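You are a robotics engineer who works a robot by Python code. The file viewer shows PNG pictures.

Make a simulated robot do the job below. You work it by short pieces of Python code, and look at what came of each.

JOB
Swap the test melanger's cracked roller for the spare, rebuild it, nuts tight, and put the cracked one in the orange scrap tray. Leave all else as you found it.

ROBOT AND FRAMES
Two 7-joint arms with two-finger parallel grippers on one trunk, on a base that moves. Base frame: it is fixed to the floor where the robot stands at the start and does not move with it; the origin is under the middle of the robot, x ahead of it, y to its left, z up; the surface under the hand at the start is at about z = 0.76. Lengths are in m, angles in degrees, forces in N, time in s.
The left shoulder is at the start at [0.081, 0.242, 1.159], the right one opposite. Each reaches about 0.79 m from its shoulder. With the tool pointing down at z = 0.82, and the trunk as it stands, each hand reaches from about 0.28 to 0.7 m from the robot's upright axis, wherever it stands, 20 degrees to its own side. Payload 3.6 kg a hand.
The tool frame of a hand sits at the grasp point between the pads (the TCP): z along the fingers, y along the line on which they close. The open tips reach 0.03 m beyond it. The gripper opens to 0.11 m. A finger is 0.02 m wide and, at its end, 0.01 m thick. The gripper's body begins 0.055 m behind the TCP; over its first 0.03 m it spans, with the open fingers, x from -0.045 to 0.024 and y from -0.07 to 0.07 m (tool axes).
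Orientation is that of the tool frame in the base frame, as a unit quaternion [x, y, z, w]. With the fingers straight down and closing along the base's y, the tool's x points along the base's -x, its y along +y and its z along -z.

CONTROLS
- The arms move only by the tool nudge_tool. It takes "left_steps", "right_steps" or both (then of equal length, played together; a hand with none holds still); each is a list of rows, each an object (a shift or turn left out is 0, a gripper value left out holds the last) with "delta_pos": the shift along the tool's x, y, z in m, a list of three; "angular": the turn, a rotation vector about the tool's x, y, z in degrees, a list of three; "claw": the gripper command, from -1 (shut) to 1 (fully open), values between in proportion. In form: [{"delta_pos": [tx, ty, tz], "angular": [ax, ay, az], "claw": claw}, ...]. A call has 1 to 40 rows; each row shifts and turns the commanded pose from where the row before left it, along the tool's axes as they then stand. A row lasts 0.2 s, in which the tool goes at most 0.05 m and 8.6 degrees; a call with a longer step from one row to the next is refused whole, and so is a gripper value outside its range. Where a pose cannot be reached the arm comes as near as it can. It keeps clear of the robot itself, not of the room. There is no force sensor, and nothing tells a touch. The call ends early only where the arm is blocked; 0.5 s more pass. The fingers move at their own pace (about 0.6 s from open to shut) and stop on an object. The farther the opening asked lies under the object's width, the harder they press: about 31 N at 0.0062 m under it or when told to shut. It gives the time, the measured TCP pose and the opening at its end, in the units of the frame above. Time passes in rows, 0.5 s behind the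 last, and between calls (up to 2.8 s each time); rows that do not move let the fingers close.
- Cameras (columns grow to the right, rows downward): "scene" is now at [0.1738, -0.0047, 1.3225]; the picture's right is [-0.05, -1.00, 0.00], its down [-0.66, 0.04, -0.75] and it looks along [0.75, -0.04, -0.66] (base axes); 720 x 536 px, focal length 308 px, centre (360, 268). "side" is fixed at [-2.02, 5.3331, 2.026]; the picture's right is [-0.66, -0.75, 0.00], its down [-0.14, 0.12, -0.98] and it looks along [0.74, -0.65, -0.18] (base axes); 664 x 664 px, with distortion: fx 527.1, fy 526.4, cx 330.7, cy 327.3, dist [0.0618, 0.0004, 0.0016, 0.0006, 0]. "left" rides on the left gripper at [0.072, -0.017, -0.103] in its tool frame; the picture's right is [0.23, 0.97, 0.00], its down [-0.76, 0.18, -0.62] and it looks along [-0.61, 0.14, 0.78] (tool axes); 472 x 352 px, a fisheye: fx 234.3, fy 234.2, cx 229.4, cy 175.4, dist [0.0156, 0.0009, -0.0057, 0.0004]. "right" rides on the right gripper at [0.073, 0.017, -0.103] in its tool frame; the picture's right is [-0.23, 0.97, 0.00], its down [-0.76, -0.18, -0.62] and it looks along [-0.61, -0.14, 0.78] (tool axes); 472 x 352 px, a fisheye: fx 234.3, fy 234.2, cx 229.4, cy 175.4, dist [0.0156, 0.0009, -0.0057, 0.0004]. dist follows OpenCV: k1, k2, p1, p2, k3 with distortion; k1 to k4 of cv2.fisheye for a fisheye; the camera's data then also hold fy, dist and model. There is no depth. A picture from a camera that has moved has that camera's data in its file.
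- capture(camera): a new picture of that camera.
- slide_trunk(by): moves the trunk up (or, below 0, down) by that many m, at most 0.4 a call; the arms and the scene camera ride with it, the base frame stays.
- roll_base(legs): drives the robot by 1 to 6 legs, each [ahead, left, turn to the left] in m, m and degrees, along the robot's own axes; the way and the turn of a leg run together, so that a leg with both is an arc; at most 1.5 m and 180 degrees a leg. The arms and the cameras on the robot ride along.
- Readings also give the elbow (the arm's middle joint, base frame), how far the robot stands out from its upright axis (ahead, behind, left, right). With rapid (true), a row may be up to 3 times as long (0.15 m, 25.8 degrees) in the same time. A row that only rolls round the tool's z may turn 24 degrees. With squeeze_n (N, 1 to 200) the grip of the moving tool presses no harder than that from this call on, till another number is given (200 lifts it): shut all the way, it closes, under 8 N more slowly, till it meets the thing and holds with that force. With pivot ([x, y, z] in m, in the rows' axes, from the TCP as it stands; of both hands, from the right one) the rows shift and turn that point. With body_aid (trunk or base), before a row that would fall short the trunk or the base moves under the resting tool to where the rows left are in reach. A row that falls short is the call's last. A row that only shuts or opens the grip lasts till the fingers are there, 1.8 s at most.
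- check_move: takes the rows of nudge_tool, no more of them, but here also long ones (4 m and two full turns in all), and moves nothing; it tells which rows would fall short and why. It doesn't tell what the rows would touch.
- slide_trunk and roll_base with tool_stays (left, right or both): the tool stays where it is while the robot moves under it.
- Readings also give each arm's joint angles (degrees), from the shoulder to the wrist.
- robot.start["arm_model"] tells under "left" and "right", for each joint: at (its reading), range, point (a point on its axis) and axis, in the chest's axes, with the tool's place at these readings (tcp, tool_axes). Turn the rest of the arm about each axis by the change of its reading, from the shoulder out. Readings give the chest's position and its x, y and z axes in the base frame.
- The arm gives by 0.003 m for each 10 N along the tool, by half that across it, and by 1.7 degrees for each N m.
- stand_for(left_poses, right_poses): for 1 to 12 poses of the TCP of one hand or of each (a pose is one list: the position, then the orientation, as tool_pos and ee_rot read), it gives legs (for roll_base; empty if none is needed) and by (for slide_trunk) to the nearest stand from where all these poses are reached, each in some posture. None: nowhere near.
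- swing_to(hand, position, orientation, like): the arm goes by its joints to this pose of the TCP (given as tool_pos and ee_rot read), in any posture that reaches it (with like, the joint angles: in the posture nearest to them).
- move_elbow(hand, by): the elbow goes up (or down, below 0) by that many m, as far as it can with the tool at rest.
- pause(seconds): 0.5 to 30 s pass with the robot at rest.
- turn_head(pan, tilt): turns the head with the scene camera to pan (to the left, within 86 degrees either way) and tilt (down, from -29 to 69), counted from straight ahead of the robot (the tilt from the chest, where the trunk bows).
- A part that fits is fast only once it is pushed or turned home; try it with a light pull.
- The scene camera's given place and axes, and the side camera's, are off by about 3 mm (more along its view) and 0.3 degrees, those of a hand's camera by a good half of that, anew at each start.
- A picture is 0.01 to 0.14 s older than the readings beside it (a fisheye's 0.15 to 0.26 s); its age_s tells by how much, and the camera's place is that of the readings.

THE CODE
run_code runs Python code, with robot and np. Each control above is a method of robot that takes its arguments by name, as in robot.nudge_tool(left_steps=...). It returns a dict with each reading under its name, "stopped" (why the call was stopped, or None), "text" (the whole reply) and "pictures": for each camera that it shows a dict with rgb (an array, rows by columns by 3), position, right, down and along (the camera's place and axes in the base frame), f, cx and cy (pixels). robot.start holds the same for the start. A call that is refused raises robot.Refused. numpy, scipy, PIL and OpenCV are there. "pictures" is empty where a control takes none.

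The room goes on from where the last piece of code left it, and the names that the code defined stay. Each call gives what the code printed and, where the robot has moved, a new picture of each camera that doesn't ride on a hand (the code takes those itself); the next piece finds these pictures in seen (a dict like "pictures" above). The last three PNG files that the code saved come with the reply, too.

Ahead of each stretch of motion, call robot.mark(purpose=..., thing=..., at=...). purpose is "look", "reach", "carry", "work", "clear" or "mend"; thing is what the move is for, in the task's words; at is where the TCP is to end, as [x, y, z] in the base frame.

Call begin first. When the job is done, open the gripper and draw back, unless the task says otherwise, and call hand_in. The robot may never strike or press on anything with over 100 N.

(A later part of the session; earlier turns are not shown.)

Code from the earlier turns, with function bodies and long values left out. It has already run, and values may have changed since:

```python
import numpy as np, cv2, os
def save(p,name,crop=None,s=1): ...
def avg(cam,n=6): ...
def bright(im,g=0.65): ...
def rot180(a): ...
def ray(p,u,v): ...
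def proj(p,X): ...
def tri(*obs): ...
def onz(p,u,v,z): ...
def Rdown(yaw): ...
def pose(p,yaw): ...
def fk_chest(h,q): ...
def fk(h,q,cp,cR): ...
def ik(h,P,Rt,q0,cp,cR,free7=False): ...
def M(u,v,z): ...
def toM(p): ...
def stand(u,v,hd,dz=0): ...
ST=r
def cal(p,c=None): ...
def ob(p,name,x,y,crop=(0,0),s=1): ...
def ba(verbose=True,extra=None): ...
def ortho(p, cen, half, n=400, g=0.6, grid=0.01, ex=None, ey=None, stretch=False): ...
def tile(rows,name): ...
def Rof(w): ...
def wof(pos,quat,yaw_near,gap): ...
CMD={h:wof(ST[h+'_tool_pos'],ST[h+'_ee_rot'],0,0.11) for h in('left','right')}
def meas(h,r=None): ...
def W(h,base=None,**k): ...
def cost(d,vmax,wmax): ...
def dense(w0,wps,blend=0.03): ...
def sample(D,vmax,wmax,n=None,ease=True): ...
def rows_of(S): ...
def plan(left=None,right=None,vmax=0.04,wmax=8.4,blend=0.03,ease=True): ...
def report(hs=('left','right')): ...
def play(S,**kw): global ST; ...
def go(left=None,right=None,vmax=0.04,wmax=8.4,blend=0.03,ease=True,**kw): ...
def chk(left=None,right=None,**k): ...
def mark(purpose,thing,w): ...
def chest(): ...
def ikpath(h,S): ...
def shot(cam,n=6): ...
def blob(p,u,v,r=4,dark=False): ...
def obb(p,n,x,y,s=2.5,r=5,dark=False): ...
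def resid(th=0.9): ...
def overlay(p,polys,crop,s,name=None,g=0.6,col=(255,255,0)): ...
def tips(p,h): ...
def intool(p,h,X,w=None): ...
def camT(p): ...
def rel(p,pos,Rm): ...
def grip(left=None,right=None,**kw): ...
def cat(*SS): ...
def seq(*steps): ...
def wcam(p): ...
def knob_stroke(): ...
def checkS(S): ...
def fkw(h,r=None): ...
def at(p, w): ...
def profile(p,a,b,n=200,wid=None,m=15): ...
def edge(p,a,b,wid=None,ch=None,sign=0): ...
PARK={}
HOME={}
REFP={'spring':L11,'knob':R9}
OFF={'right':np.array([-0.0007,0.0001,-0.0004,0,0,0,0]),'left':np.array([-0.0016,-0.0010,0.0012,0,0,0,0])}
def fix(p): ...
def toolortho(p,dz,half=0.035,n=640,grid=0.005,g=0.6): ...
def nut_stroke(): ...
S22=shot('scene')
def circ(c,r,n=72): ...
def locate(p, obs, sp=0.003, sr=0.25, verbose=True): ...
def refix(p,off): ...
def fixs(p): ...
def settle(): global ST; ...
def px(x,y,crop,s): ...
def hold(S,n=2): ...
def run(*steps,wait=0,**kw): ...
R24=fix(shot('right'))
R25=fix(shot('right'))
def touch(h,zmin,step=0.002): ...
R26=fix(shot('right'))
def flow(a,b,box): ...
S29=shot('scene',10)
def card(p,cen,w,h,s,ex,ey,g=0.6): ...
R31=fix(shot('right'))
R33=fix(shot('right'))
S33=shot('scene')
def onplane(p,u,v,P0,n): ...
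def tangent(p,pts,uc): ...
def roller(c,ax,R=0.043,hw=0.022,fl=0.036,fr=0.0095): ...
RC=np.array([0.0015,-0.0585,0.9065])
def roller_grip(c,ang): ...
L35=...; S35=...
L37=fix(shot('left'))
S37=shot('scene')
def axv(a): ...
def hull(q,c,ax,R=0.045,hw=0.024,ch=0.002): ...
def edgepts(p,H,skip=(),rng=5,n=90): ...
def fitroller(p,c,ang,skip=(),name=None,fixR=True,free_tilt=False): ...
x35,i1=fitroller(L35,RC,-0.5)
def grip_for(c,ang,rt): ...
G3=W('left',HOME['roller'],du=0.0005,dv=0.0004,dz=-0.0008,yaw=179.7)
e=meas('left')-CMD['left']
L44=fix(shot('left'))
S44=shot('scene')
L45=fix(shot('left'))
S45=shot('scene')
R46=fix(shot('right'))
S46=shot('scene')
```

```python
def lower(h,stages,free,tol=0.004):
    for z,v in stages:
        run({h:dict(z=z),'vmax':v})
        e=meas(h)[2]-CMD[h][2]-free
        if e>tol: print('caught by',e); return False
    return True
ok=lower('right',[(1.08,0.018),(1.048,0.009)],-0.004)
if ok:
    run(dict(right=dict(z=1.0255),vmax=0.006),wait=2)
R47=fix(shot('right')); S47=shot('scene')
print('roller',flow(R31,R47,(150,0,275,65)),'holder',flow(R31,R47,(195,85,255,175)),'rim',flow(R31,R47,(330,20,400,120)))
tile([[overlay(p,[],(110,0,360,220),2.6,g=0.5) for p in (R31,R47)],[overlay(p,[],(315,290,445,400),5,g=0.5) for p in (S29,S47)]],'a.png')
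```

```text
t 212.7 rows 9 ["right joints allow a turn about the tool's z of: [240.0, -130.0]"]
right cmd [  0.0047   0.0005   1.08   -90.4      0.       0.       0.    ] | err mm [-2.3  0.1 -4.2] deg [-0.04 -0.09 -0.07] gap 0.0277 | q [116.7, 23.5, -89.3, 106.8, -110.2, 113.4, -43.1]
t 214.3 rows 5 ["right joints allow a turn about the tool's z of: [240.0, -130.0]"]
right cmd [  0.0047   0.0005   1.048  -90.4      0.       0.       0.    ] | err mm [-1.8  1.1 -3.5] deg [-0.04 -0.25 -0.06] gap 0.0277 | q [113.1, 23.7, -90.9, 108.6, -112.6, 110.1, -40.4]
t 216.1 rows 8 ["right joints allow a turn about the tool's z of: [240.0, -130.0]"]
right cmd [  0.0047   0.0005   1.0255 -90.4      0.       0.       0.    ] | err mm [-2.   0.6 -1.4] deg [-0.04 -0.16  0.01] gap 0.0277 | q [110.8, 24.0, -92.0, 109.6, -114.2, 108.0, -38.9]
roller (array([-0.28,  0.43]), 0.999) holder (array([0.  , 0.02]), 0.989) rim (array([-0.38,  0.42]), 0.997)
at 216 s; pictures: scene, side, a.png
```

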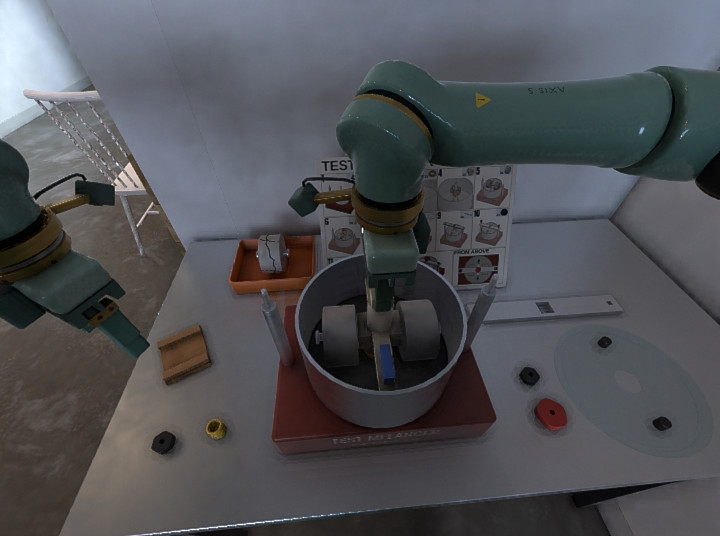

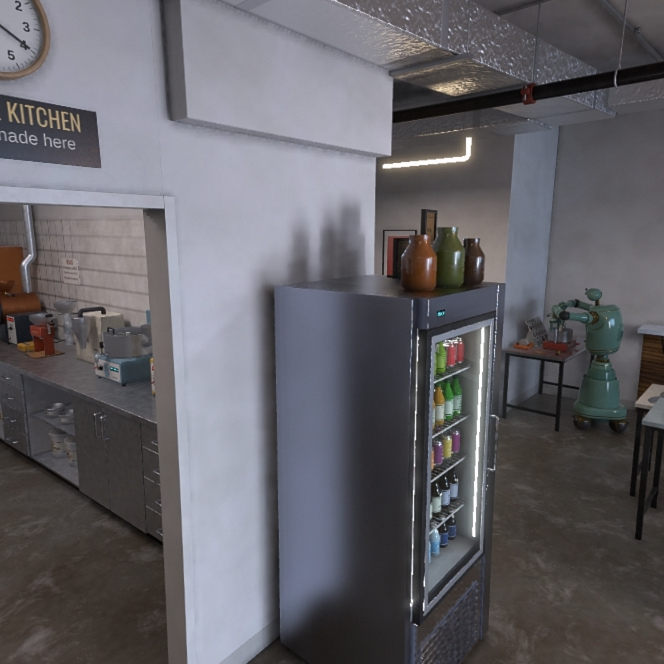

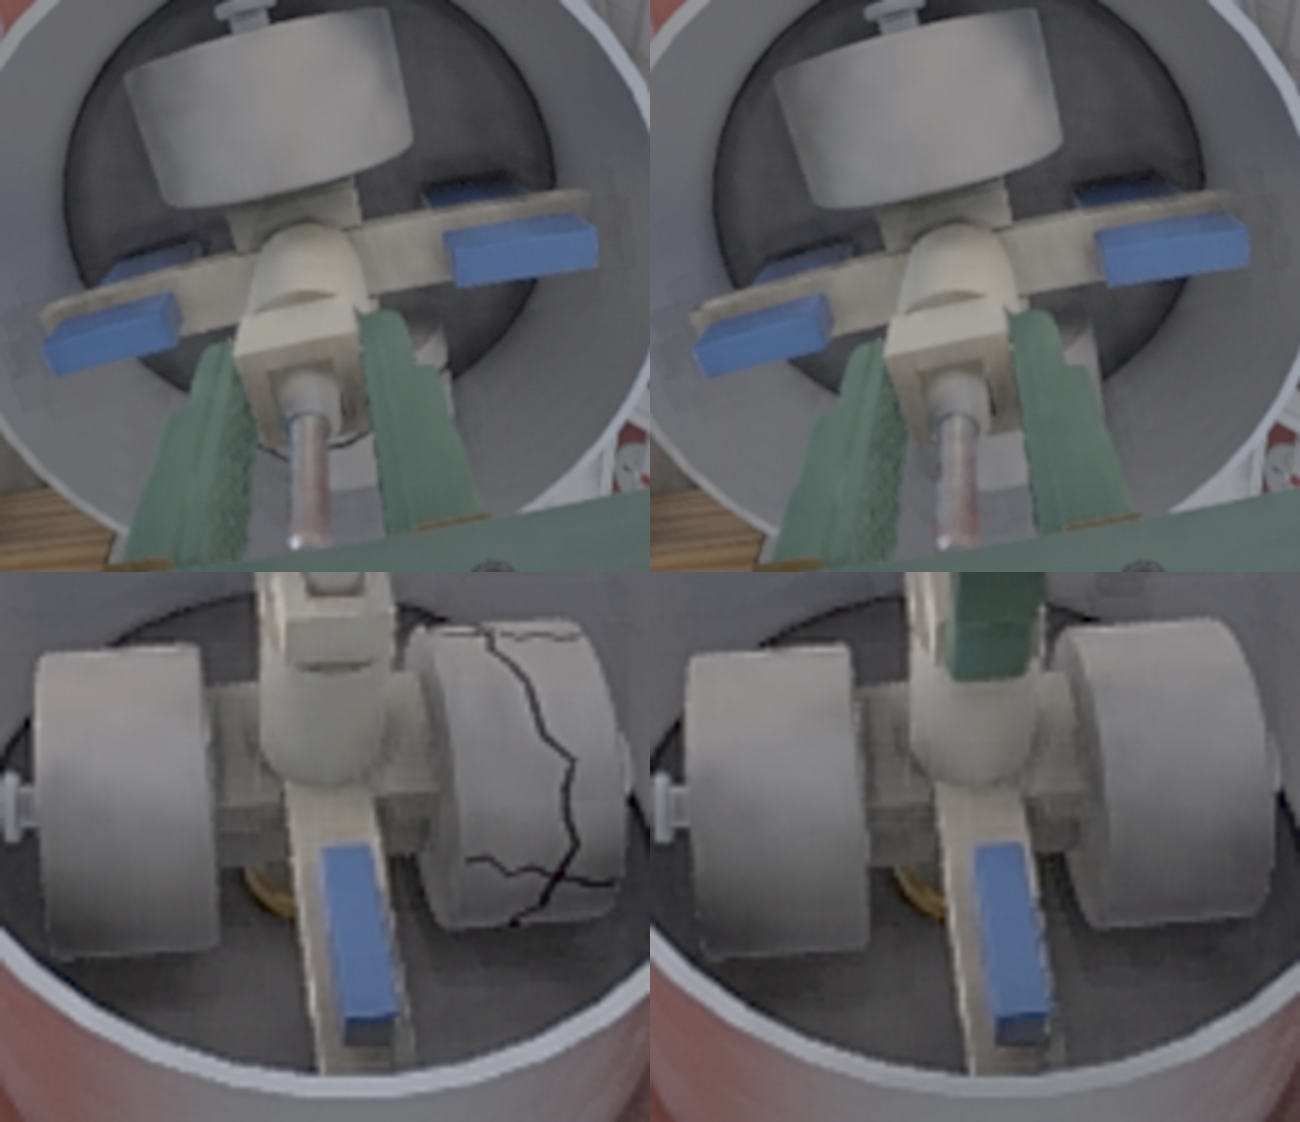

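```python
mark('clear','scraper holder',[0.0047,0.0005,1.11])
play(seq(dict(right=dict(z=1.0275)),('grip',{'right':0.045})))
P=PARK['lid']; mark('reach','clear lid, by its peg',P)
run(dict(right=[W('right',z=1.12),W('right',P,v=-0.40,z=1.10),W('right',P,z=0.9),W('right',P,z=0.83)],blend=0.03,vmax=0.04),dict(right=P,vmax=0.012),wait=2)
R48=fix(shot('right')); S48=shot('scene')
print('peg',flow(REFP['lid_table'],R48,(205,120,252,170)),'other peg',flow(REFP['lid_table'],R48,(42,162,80,200)),'bridge',flow(REFP['lid_table'],R48,(325,5,400,50)))
print('holder',flow(S29,S48,(362,280,400,385)),'ref',flow(S29,S48,(270,395,500,460)))
tile([[overlay(p,[],(20,90,330,230),4.2)] for p in (REFP['lid_table'],R48)],'a.png')
```

```text
t 216.9 rows 2 ["right joints allow a turn about the tool's z of: [240.0, -130.0]"]
right cmd [  0.0047   0.0005   1.0275 -90.4      0.       0.       0.045 ] | err mm [-1.9  0.1 -3.7] deg [-0.04 -0.16  0.01] gap 0.0447 | q [110.8, 24.1, -92.0, 109.6, -114.2, 108.0, -38.9]
t 222.2 rows 26 ["right joints allow a turn about the tool's z of: [270.0, -70.0]"]
right cmd [  0.02    -0.455    0.8052 -90.7      0.       0.       0.04  ] | err mm [-1.7 -0.8 -4.3] deg [ 0.42 -0.26 -0.22] gap 0.0404 | q [94.9, 73.3, -116.2, 84.9, -108.0, 69.7, -97.4]
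Traceback (most recent call last):
  File "code74", line 7, in <module>
    print('peg',flow(REFP['lid_table'],R48,(205,120,252,170)),'other peg',flow(REFP['lid_table'],R48,(42,162,80,200)),'bridge',flow(REFP['lid_table'],R48,(325,5,400,50)))
                ~~~~^^^^^^^^^^^^^^^^^^^^^^^^^^^^^^^^^^^^^^^^^
  File "code51", line 6, in flow
    cc,Wm=cv2.findTransformECC(A[y0:y1,x0:x1].copy(),B,Wm,cv2.MOTION_TRANSLATION,(cv2.TERM_CRITERIA_EPS|cv2.TERM_CRITERIA_COUNT,100,1e-6),None,1)
          ~~~~~~~~~~~~~~~~~~~~^^^^^^^^^^^^^^^^^^^^^^^^^^^^^^^^^^^^^^^^^^^^^^^^^^^^^^^^^^^^^^^^^^^^^^^^^^^^^^^^^^^^^^^^^^^^^^^^^^^^^^^^^^^^^^^^^^^
cv2.error: OpenCV(4.12.0) /io/opencv/modules/video/src/ecc.cpp:589: error: (-7:Iterations do not converge) The algorithm stopped before its convergence. The correlation is going to be minimized. Images may be uncorrelated or non-overlapped in function 'findTransformECC'
at 222 s; pictures: scene, side
```

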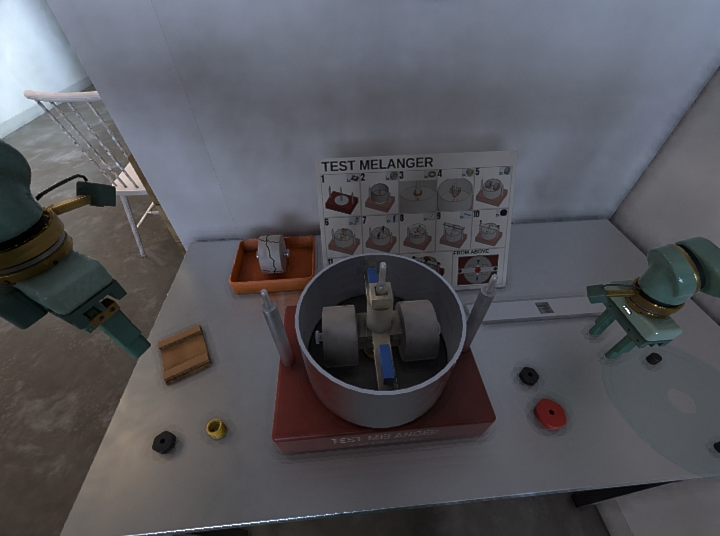

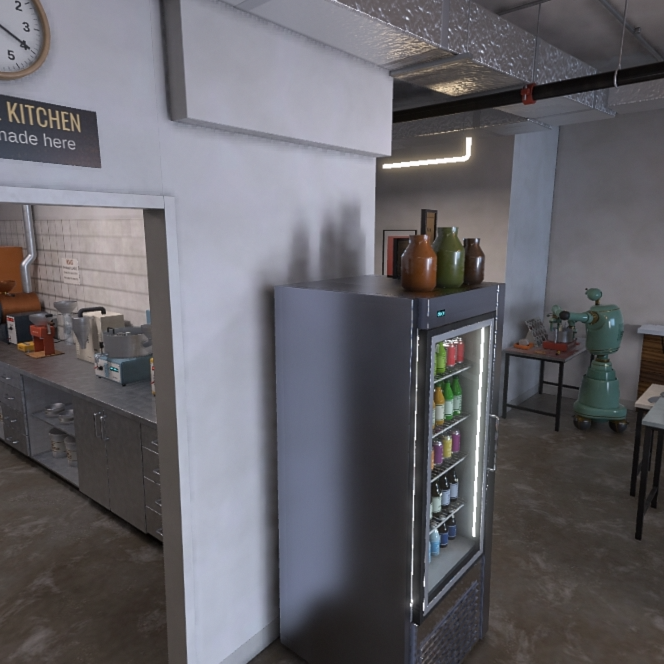

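```python
overlay(S48,[],(500,240,720,500),4.5,'a.png'); overlay(R48,[],(0,0,472,260),2.6,'b.png')
print('far peg',toM(onz(cal(S48),654,357,0.786)),'was',toM(onz(cal(S47),605,341,0.786)),'near peg was',toM(onz(cal(S47),663,422,0.786)))
keep=CMD['right'].copy(); CMD['right']=W('right',HOME['holder'],z=1.0275,gap=0.045)
Sx=seq(dict(right=[W('right',z=1.12),W('right',P,v=-0.40,z=1.10),W('right',P,z=0.9),W('right',P,z=0.83)],blend=0.03,vmax=0.04),dict(right=P,vmax=0.012))
print(Sx['right'].round(3)); CMD['right']=keep
print(ST['text'])
```

```text
far peg [-0.0238 -0.522   0.786 ] was [ 0.0165 -0.4508  0.786 ] near peg was [-0.1311 -0.4494  0.786 ]
[[  0.005   0.      1.028 -90.4     0.      0.      0.045]
 [  0.005   0.      1.047 -90.4     0.      0.      0.045]
 [  0.005   0.      1.085 -90.4     0.      0.      0.045]
 [  0.005  -0.015   1.117 -90.412   0.      0.      0.045]
 [  0.007  -0.053   1.117 -90.44    0.      0.      0.044]
 [  0.008  -0.091   1.115 -90.469   0.      0.      0.044]
 [  0.01   -0.13    1.114 -90.497   0.      0.      0.043]
 [  0.011  -0.168   1.112 -90.526   0.      0.      0.043]
 [  0.013  -0.206   1.11  -90.555   0.      0.      0.042]
 [  0.014  -0.244   1.108 -90.583   0.      0.      0.042]
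 [  0.016  -0.283   1.106 -90.612   0.      0.      0.041]
 [  0.017  -0.321   1.104 -90.641   0.      0.      0.041]
 [  0.018  -0.359   1.102 -90.669   0.      0.      0.041]
 [  0.02   -0.395   1.092 -90.695   0.      0.      0.04 ]
 [  0.02   -0.411   1.058 -90.7     0.      0.      0.04 ]
 [  0.02   -0.422   1.021 -90.7     0.      0.      0.04 ]
 [  0.02   -0.432   0.984 -90.7     0.      0.      0.04 ]
 [  0.02   -0.442   0.947 -90.7     0.      0.      0.04 ]
 [  0.02   -0.451   0.91  -90.7     0.      0.      0.04 ]
 [  0.02   -0.455   0.872 -90.7     0.      0.      0.04 ]
 [  0.02   -0.455   0.843 -90.7     0.      0.      0.04 ]
 [  0.02   -0.455   0.83  -90.7     0.      0.      0.04 ]
 [  0.02   -0.455   0.822 -90.7     0.      0.      0.04 ]
 [  0.02   -0.455   0.813 -90.7     0.      0.      0.04 ]
 [  0.02   -0.455   0.805 -90.7     0.      0.      0.04 ]]
clock: 222.2
left_tool_pos: [0.4545, 0.1565, 1.0277]
left_ee_rot: [0.984, -0.18, 0.0, 0.001]
left_finger_gap: 0.0701
left_joint angles: [116.4, 63.6, -96.7, 128.3, -115.7, 112.0, -1.9]
left_elbow: [0.2666, 0.379, 1.204]
right_tool_pos: [0.6289, -0.599, 0.8009]
right_ee_rot: [0.65, 0.76, -0.003, 0.0]
right_finger_gap: 0.0404
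right_joint angles: [94.9, 73.3, -116.2, 84.9, -108.0, 69.7, -97.4]
right_elbow: [0.3863, -0.6554, 1.1409]
right joints allow a turn about the tool's z of: [270.0, -70.0]
trunk travel left (down, up): [-0.275, 0.488]
robot x, y, heading: [0.1109, -0.1634, 9.2]
stands out: [0.498, 0.308, 0.572, 0.598]
chest position: [0.1727, -0.1517, 1.1634]
chest axes: [[0.973, 0.1563, -0.1697], [-0.1586, 0.9873, 0.0001], [0.1676, 0.0269, 0.9855]]
head pan, tilt: [-5.1, 46.0]
at 222 s; pictures: a.png, b.png
```

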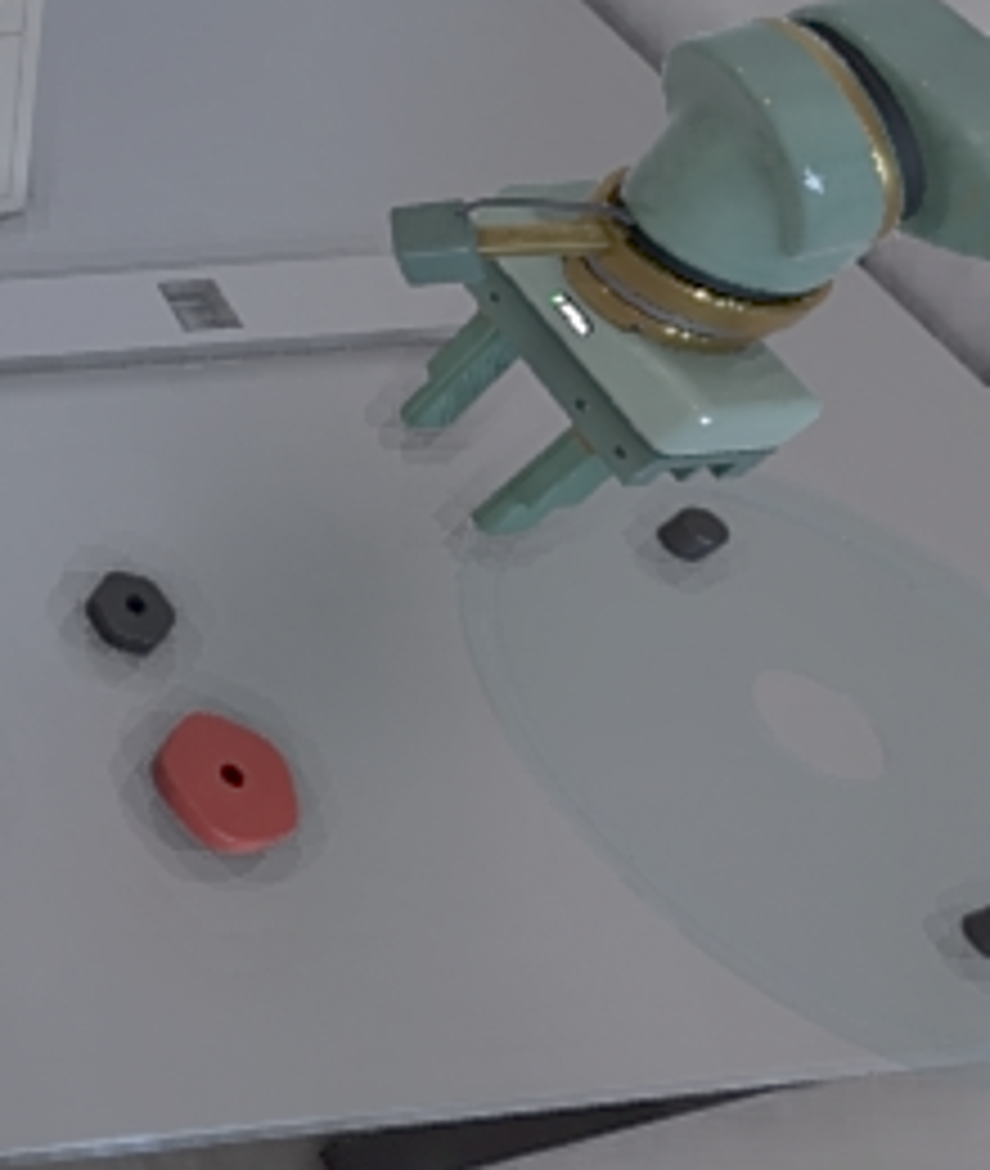

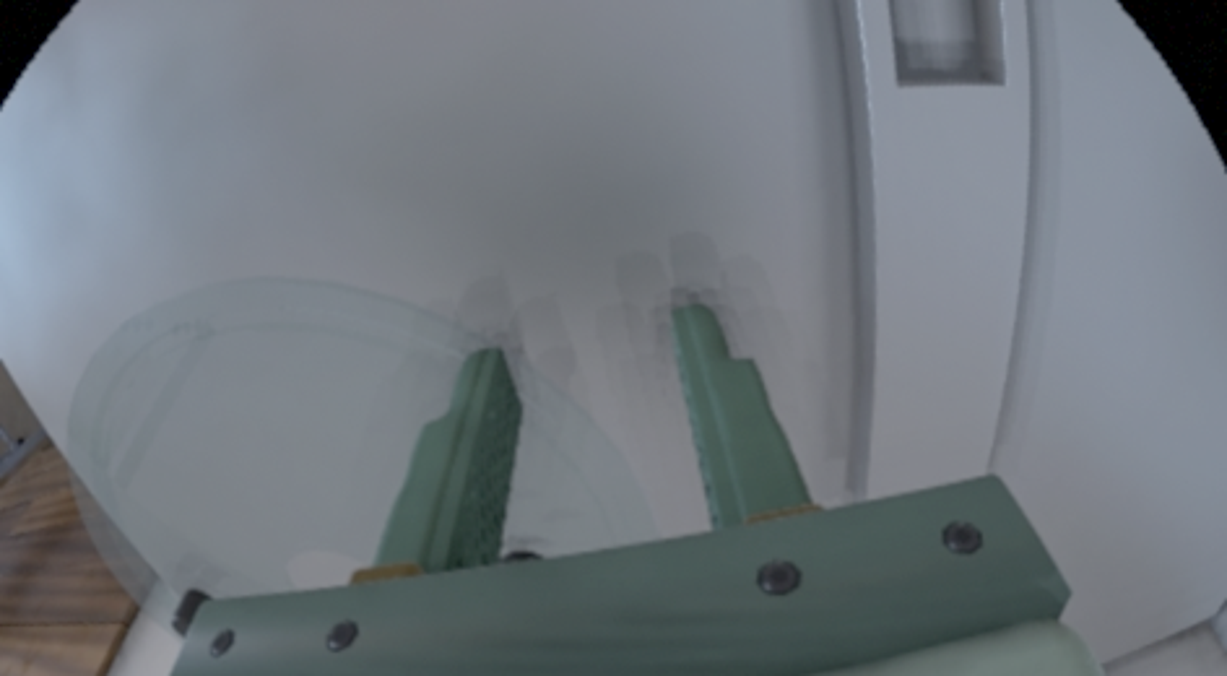

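```python
P2=W('right',P,u=-0.0203,v=-0.5262)
mark('mend','clear lid, found 8 cm from where it was laid',P2)
run(dict(right=[W('right',z=0.85),W('right',P2,z=0.85),W('right',P2,z=0.835)],blend=0.015,vmax=0.025),wait=2)
R49=fix(shot('right')); S49=shot('scene')
overlay(R49,[],(0,60,340,240),3.8,'a.png')
overlay(S49,[],(560,240,720,500),4,'b.png')
```

```text
t 224.1 rows 9 ["right joints allow a turn about the tool's z of: [280.0, -60.0]"]
right cmd [ -0.0203  -0.5262   0.835  -90.7      0.       0.       0.04  ] | err mm [-1.4 -0.4 -5. ] deg [ 0.1  -0.09 -0.07] gap 0.0404 | q [98.1, 83.2, -114.7, 82.5, -107.7, 75.4, -111.9]
at 224 s; pictures: scene, side, a.png, b.png
```

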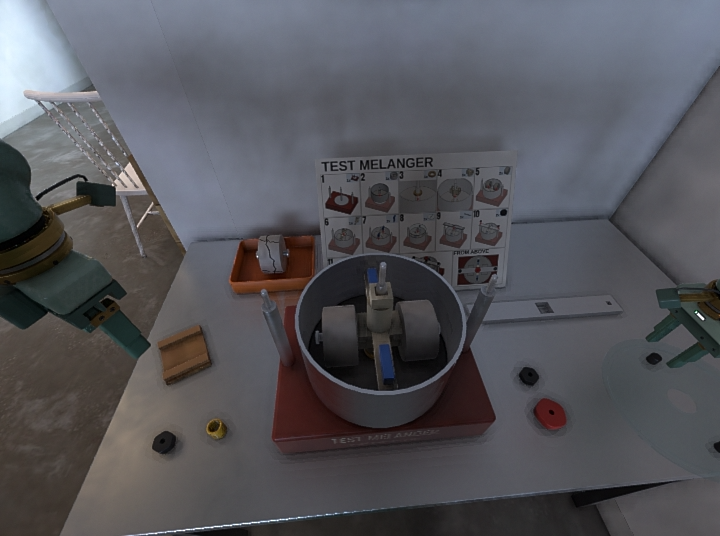

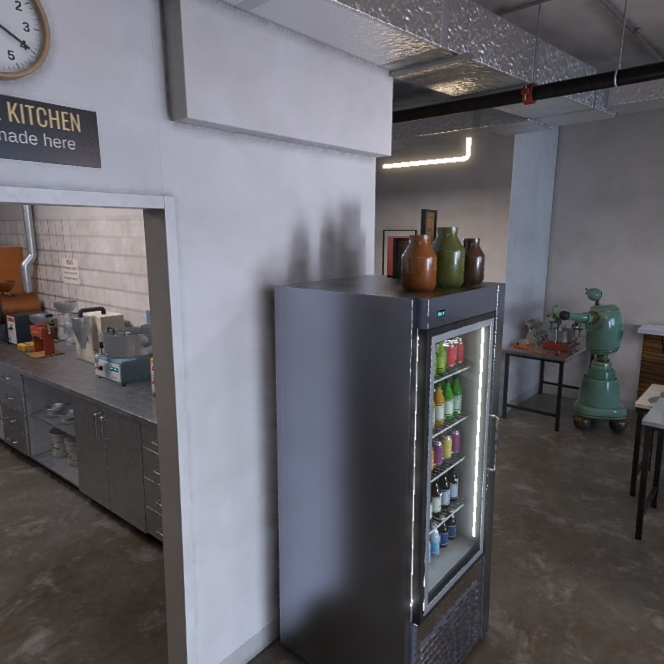

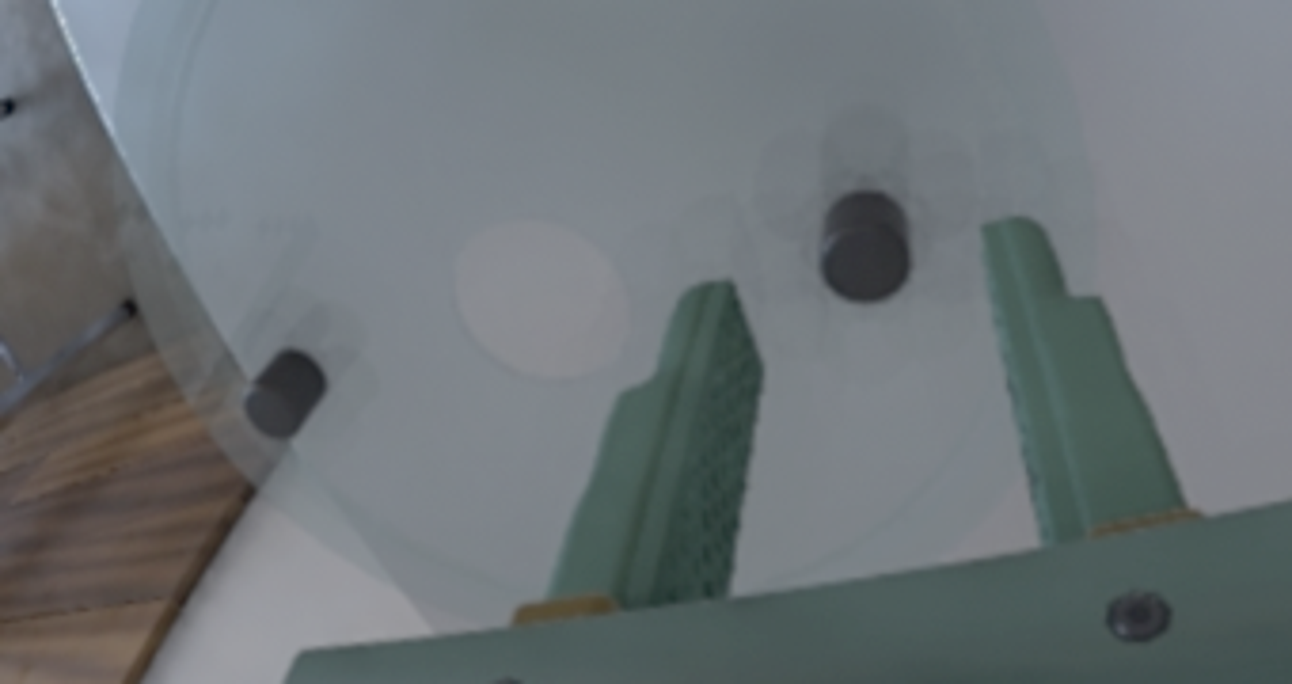

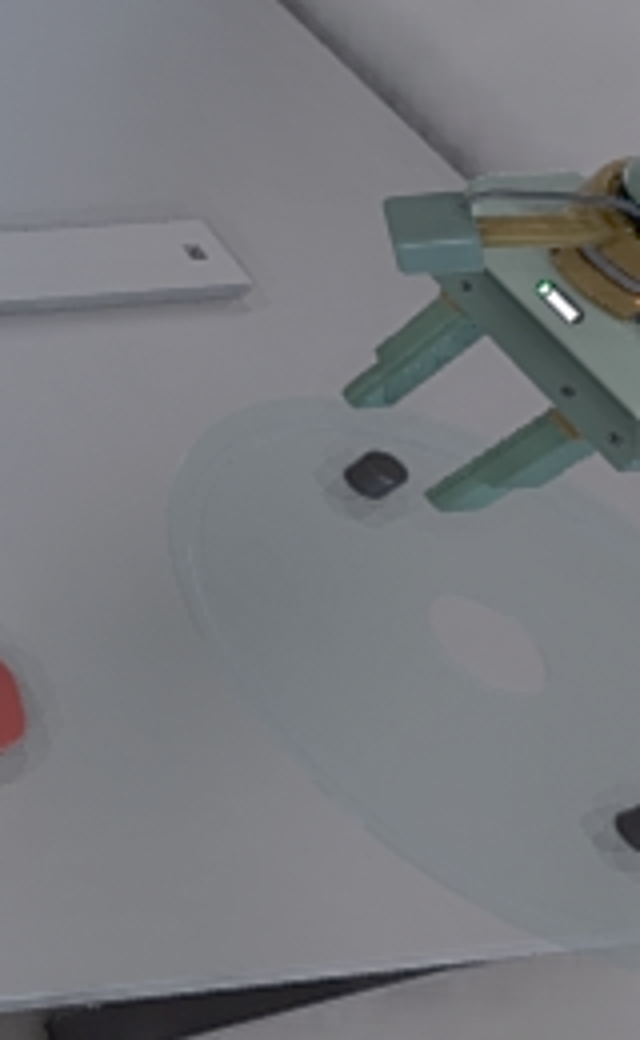

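```python
def darkc(p,u,v,r=16):
    g=p['rgb'].astype(float).mean(-1); yy,xx=np.mgrid[0:g.shape[0],0:g.shape[1]]; m=(xx+.5-u)**2+(yy+.5-v)**2<=r*r
    lo,hi=np.percentile(g[m],[8,80]); w=np.clip((hi-0.25*(hi-lo)-g)/(0.3*(hi-lo)),0,1)*m
    return ((xx+.5)*w).sum()/w.sum(),((yy+.5)*w).sum()/w.sum()
T=REFP['lid_table']; refix(T,OFF['right']); refix(R49,OFF['right'])
zc=0.8052+OFF['right'][2]-0.024
ref=[toM(onz(cal(T),*darkc(T,228,145,22),zc)),toM(onz(cal(T),*darkc(T,60,182,17),zc))]
now=[toM(onz(cal(R49),*darkc(R49,227.8,125,19),zc)),toM(onz(cal(R49),*darkc(R49,75.3,163.5,15),zc))]
an=lambda a: np.degrees(np.arctan2(*(a[0]-a[1])[[1,0]]))
print(ref,now,an(ref),an(now),np.linalg.norm(ref[0]-ref[1]),np.linalg.norm(now[0]-now[1]))
P2=W('right',P,du=now[0][0]-ref[0][0],dv=now[0][1]-ref[0][1],dyaw=an(now)-an(ref)); print(P2)
run(dict(right=P2,vmax=0.012),('grip',{'right':0}))
mark('carry','clear lid back onto the drum',HOME['lid'])
run(dict(right=dict(dz=0.025),vmax=0.01),wait=2)
R50=fix(shot('right'))
print('peg',darkc(R26,228,145,22),darkc(R50,228,145,22),'other',darkc(R26,60,182,17),darkc(R50,60,182,17))
tile([[overlay(p,[],(20,90,330,230),4.2)] for p in (R26,R50)],'a.png')
```

```text
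[array([ 0.0192, -0.4568,  0.7772]), array([-0.1304, -0.4542,  0.7772])] [array([-0.0221, -0.5284,  0.7772]), array([-0.1724, -0.5258,  0.7772])] -1.0160645543722366 -0.9732578851463164 0.1496180112256979 0.15036338997492787
[ -0.0212  -0.5265   0.8052 -90.6572   0.       0.       0.04  ]
t 225.6 rows 4 ["right joints allow a turn about the tool's z of: [280.0, -60.0]"]
right cmd [ -0.0212  -0.5265   0.8052 -90.6572   0.       0.       0.    ] | err mm [-0.9 -1.  -6.5] deg [ 0.06 -0.25 -0.06] gap 0.0173 | q [93.2, 80.6, -115.5, 79.3, -103.6, 69.0, -110.8]
t 226.7 rows 5 ["right joints allow a turn about the tool's z of: [280.0, -60.0]"]
right cmd [ -0.0212  -0.5265   0.8302 -90.6572   0.       0.       0.    ] | err mm [-1.8 -0.6 -4.6] deg [ 0.06 -0.09 -0.07] gap 0.0173 | q [96.4, 83.1, -113.8, 82.1, -107.2, 74.3, -111.8]
peg (np.float64(224.8604658418652), np.float64(145.69787016758315)) (np.float64(224.89928034363595), np.float64(145.68141937224976)) other (np.float64(61.09387709173914), np.float64(182.40524080117027)) (np.float64(59.48373356644556), np.float64(182.84832564862907))
at 227 s; pictures: scene, side, a.png
```

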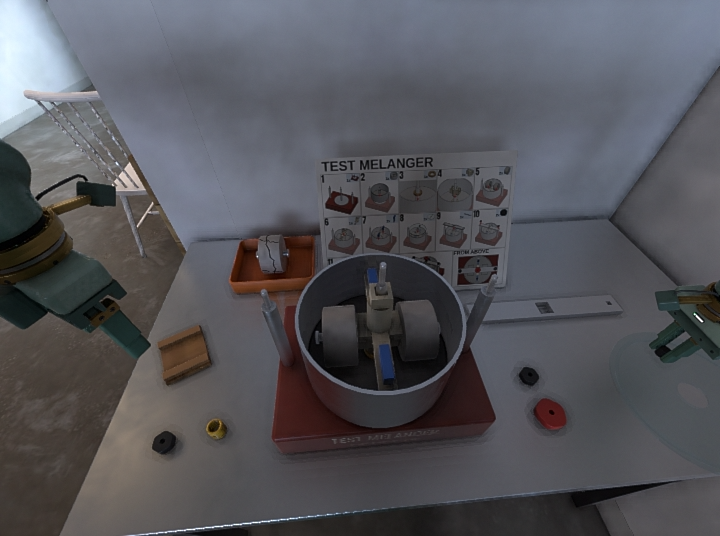

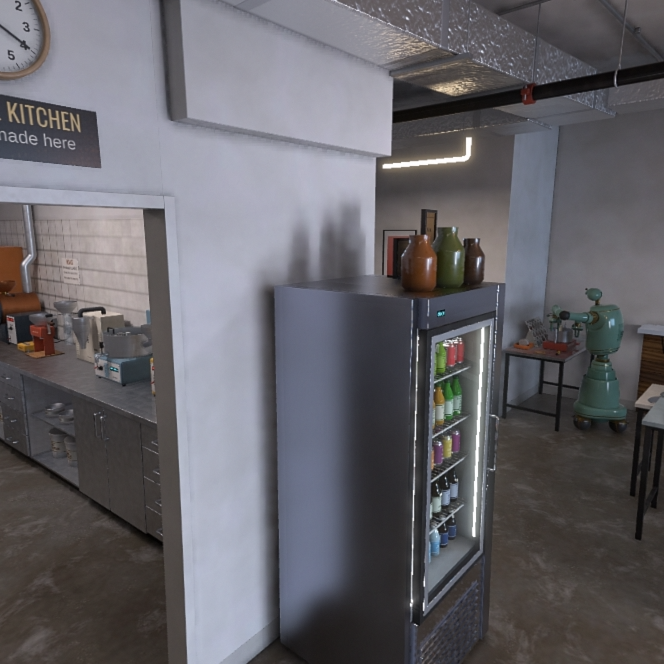

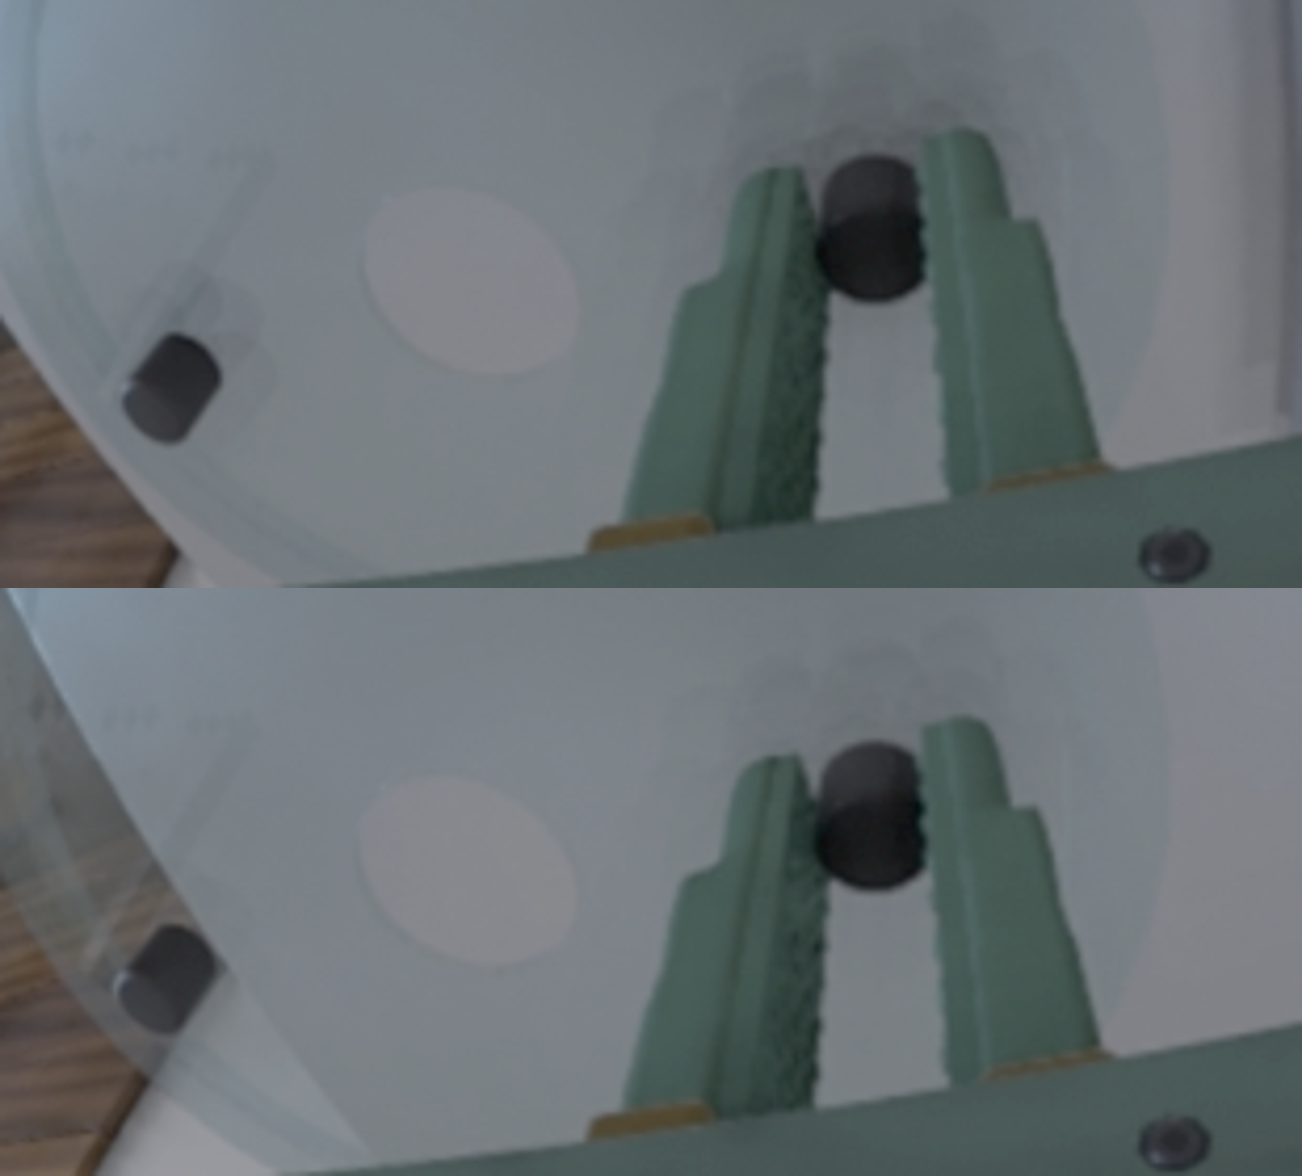

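```python
H=HOME['lid']
run(dict(right=[W('right',u=0.0,v=-0.50,z=0.95),W('right',H,u=0.04,v=-0.40,z=1.15),W('right',H,z=1.155),W('right',H,z=1.09)],blend=0.03,vmax=0.032),dict(right=W('right',H,z=1.056),vmax=0.015),wait=2)
R51=fix(shot('right')); S51=shot('scene')
for p in (R25,R51): refix(p,OFF['right'])
zl=lambda p: p['cmd']['right'][2]-1.0045+0.967
tile([[ortho(p,M(0.0021,-0.0005,z),0.035,440,grid=0.005,stretch=True) for p,z in ((R25,1.008),(R51,1.008),(R51,zl(R51)))],[ortho(p,M(0.0021,-0.0005,z),0.035,440,grid=0.005,stretch=True) for p,z in ((REFP['lid_up_scene'],1.008),(S51,1.008),(S51,zl(R51)))]],'a.png')
print('other',darkc(R25,60,182,15),darkc(R51,60,182,15))
```

```text
t 233.2 rows 32 ["right joints allow a turn about the tool's z of: [250.0, -120.0]"]
right cmd [  0.0785   0.0004   1.056  -90.7      0.       0.       0.    ] | err mm [-2.2  1.4 -3.9] deg [ 0.1  -0.09 -0.07] gap 0.0173 | q [107.2, 19.5, -85.5, 90.4, -123.5, 119.6, -58.4]
other (np.float64(60.577822065709526), np.float64(183.43487094152704)) (np.float64(60.20892125961058), np.float64(182.53654593925827))
at 233 s; pictures: scene, side, a.png
```

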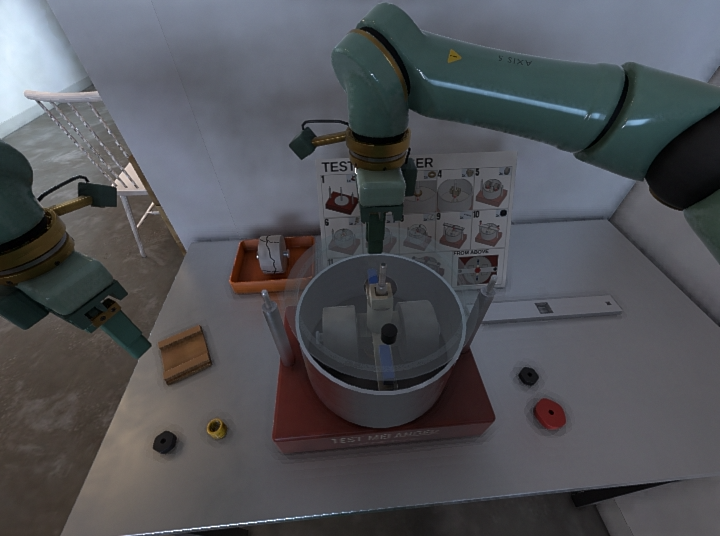

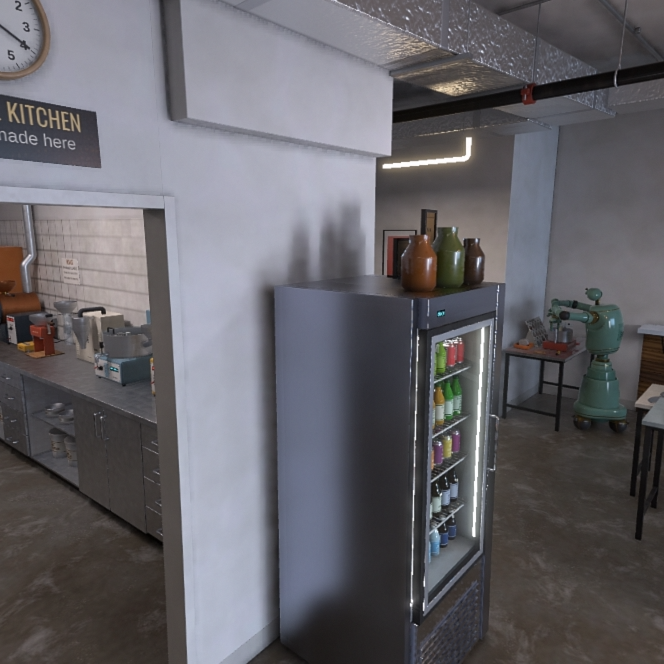

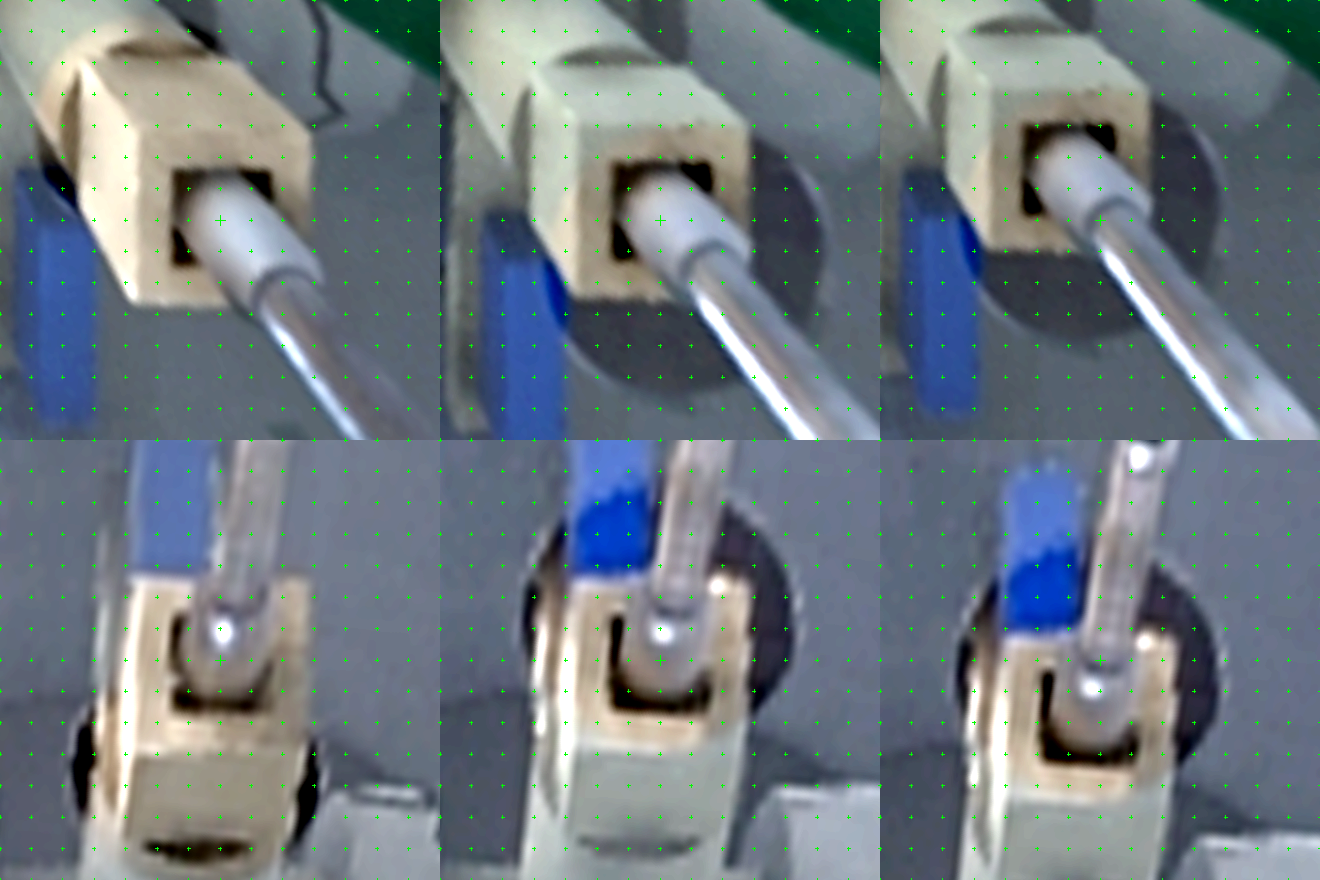

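```python
run(dict(right=[dict(dv=-0.0012,z=1.051),dict(z=1.034)],vmax=0.006,blend=0.002))
e=meas('right')-CMD['right']; assert e[2]<0 and abs(e[4])<1
run(dict(right=dict(z=1.0025,dv=0.0005),vmax=0.007),wait=2)
R52=fix(shot('right')); S52=shot('scene')
print('head',flow(R24,R52,(80,150,150,215)),'roller',flow(R24,R52,(75,20,190,115)),'other peg',darkc(R24,60,182,15),darkc(R52,60,182,15))
tile([[overlay(p,[],(0,0,320,240),2.05) for p in (R24,R52)],[overlay(p,[],(280,240,485,420),3.2) for p in (S22,S52)]],'a.png')
```

```text
t 234.7 rows 6 ["right joints allow a turn about the tool's z of: [250.0, -120.0]"]
right cmd [  0.0785  -0.0008   1.034  -90.7      0.       0.       0.    ] | err mm [-2.4  0.9 -3.1] deg [ 0.1  -0.09 -0.07] gap 0.0173 | q [104.8, 20.1, -86.1, 91.7, -124.6, 117.4, -56.9]
t 236.4 rows 8 ["right joints allow a turn about the tool's z of: [250.0, -120.0]"]
right cmd [  0.0785  -0.0003   1.0025 -90.7      0.       0.       0.    ] | err mm [-3.2 -0.4 -2.9] deg [ 0.01 -0.5  -0.12] gap 0.0173 | q [101.5, 20.2, -87.2, 91.9, -125.7, 114.6, -55.4]
head (array([-0.09,  0.04]), 0.995) roller (array([-0.35, -0.39]), 0.998) other peg (np.float64(60.54829815613967), np.float64(183.28002667712832)) (np.float64(60.11856303578922), np.float64(182.7497302320005))
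at 236 s; pictures: scene, side, a.png
```

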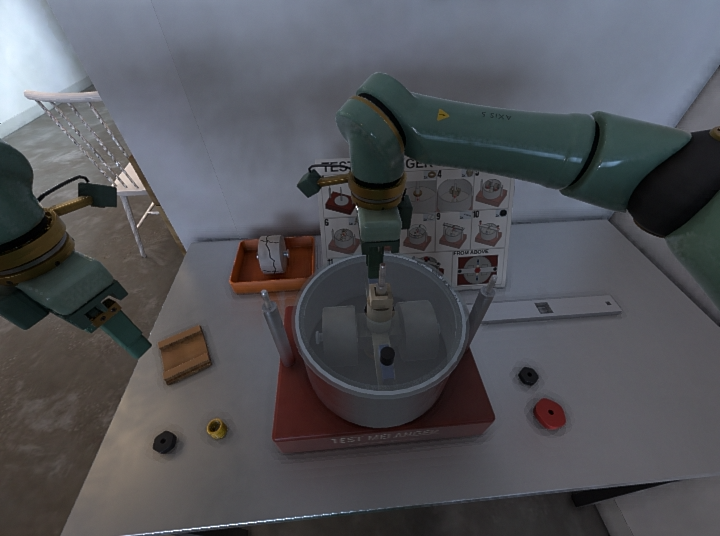

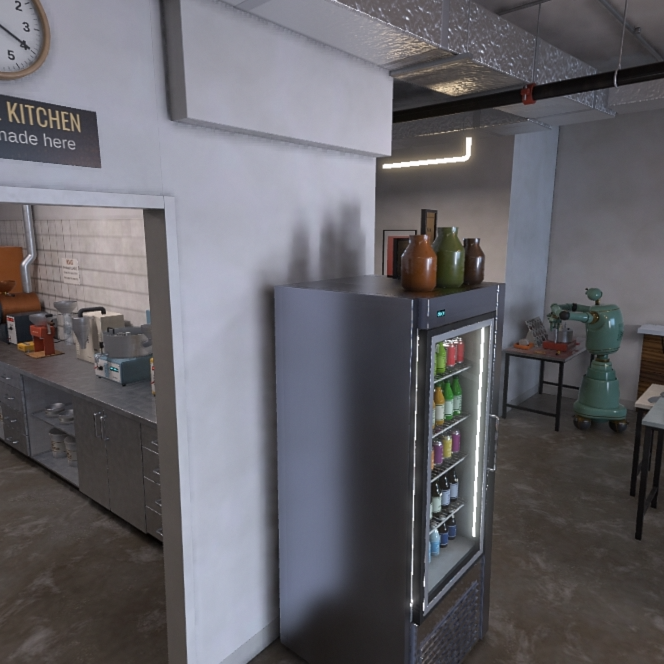

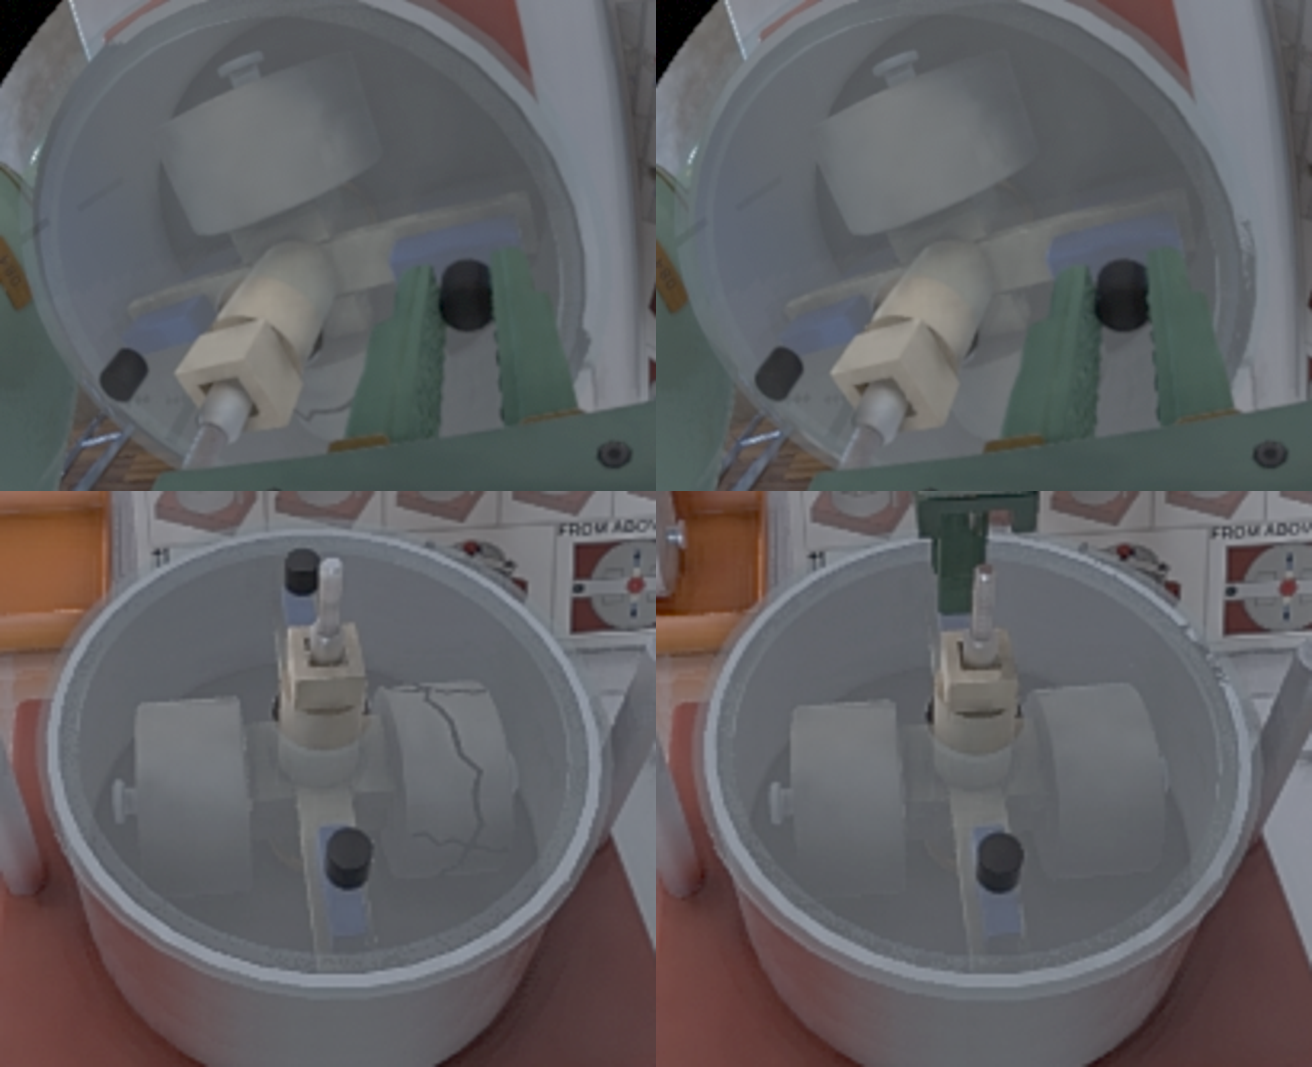

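```python
mark('clear','clear lid',[0.0785,0,1.09])
play(seq(dict(right=dict(z=1.004)),('grip',{'right':0.04})))
P=PARK['bridge']; mark('reach','bridge',P)
run(dict(right=[W('right',z=1.10),W('right',P,v=-0.34,z=1.08),W('right',P,z=0.9),W('right',P,z=0.83)],blend=0.03,vmax=0.04),wait=2)
R53=fix(shot('right')); S53=shot('scene')
T=REFP['bridge_table']; refix(T,OFF['right'])
tile([[ortho(p,M(0.114,-0.386,0.7715),0.04,640,grid=0.005) for p in (T,R53)],[overlay(p,[],(440,255,640,345),3.2) for p in (S47,S53)]],'a.png')
```

```text
t 237.3 rows 2 ["right joints allow a turn about the tool's z of: [250.0, -120.0]"]
right cmd [  0.0785  -0.0003   1.004  -90.7      0.       0.       0.04  ] | err mm [-1.9  0.8 -3. ] deg [ 0.1  -0.01 -0.16] gap 0.0396 | q [101.5, 20.2, -87.2, 92.3, -126.0, 114.4, -55.0]
t 241.9 rows 21 ["right joints allow a turn about the tool's z of: [280.0, -70.0]"]
right cmd [  0.115  -0.385   0.83  -90.7     0.      0.      0.065] | err mm [-1.8 -0.5 -5.2] deg [ 0.26 -0.18 -0.15] gap 0.0649 | q [86.3, 57.8, -95.8, 73.3, -116.8, 84.9, -97.9]
at 242 s; pictures: scene, side, a.png
```

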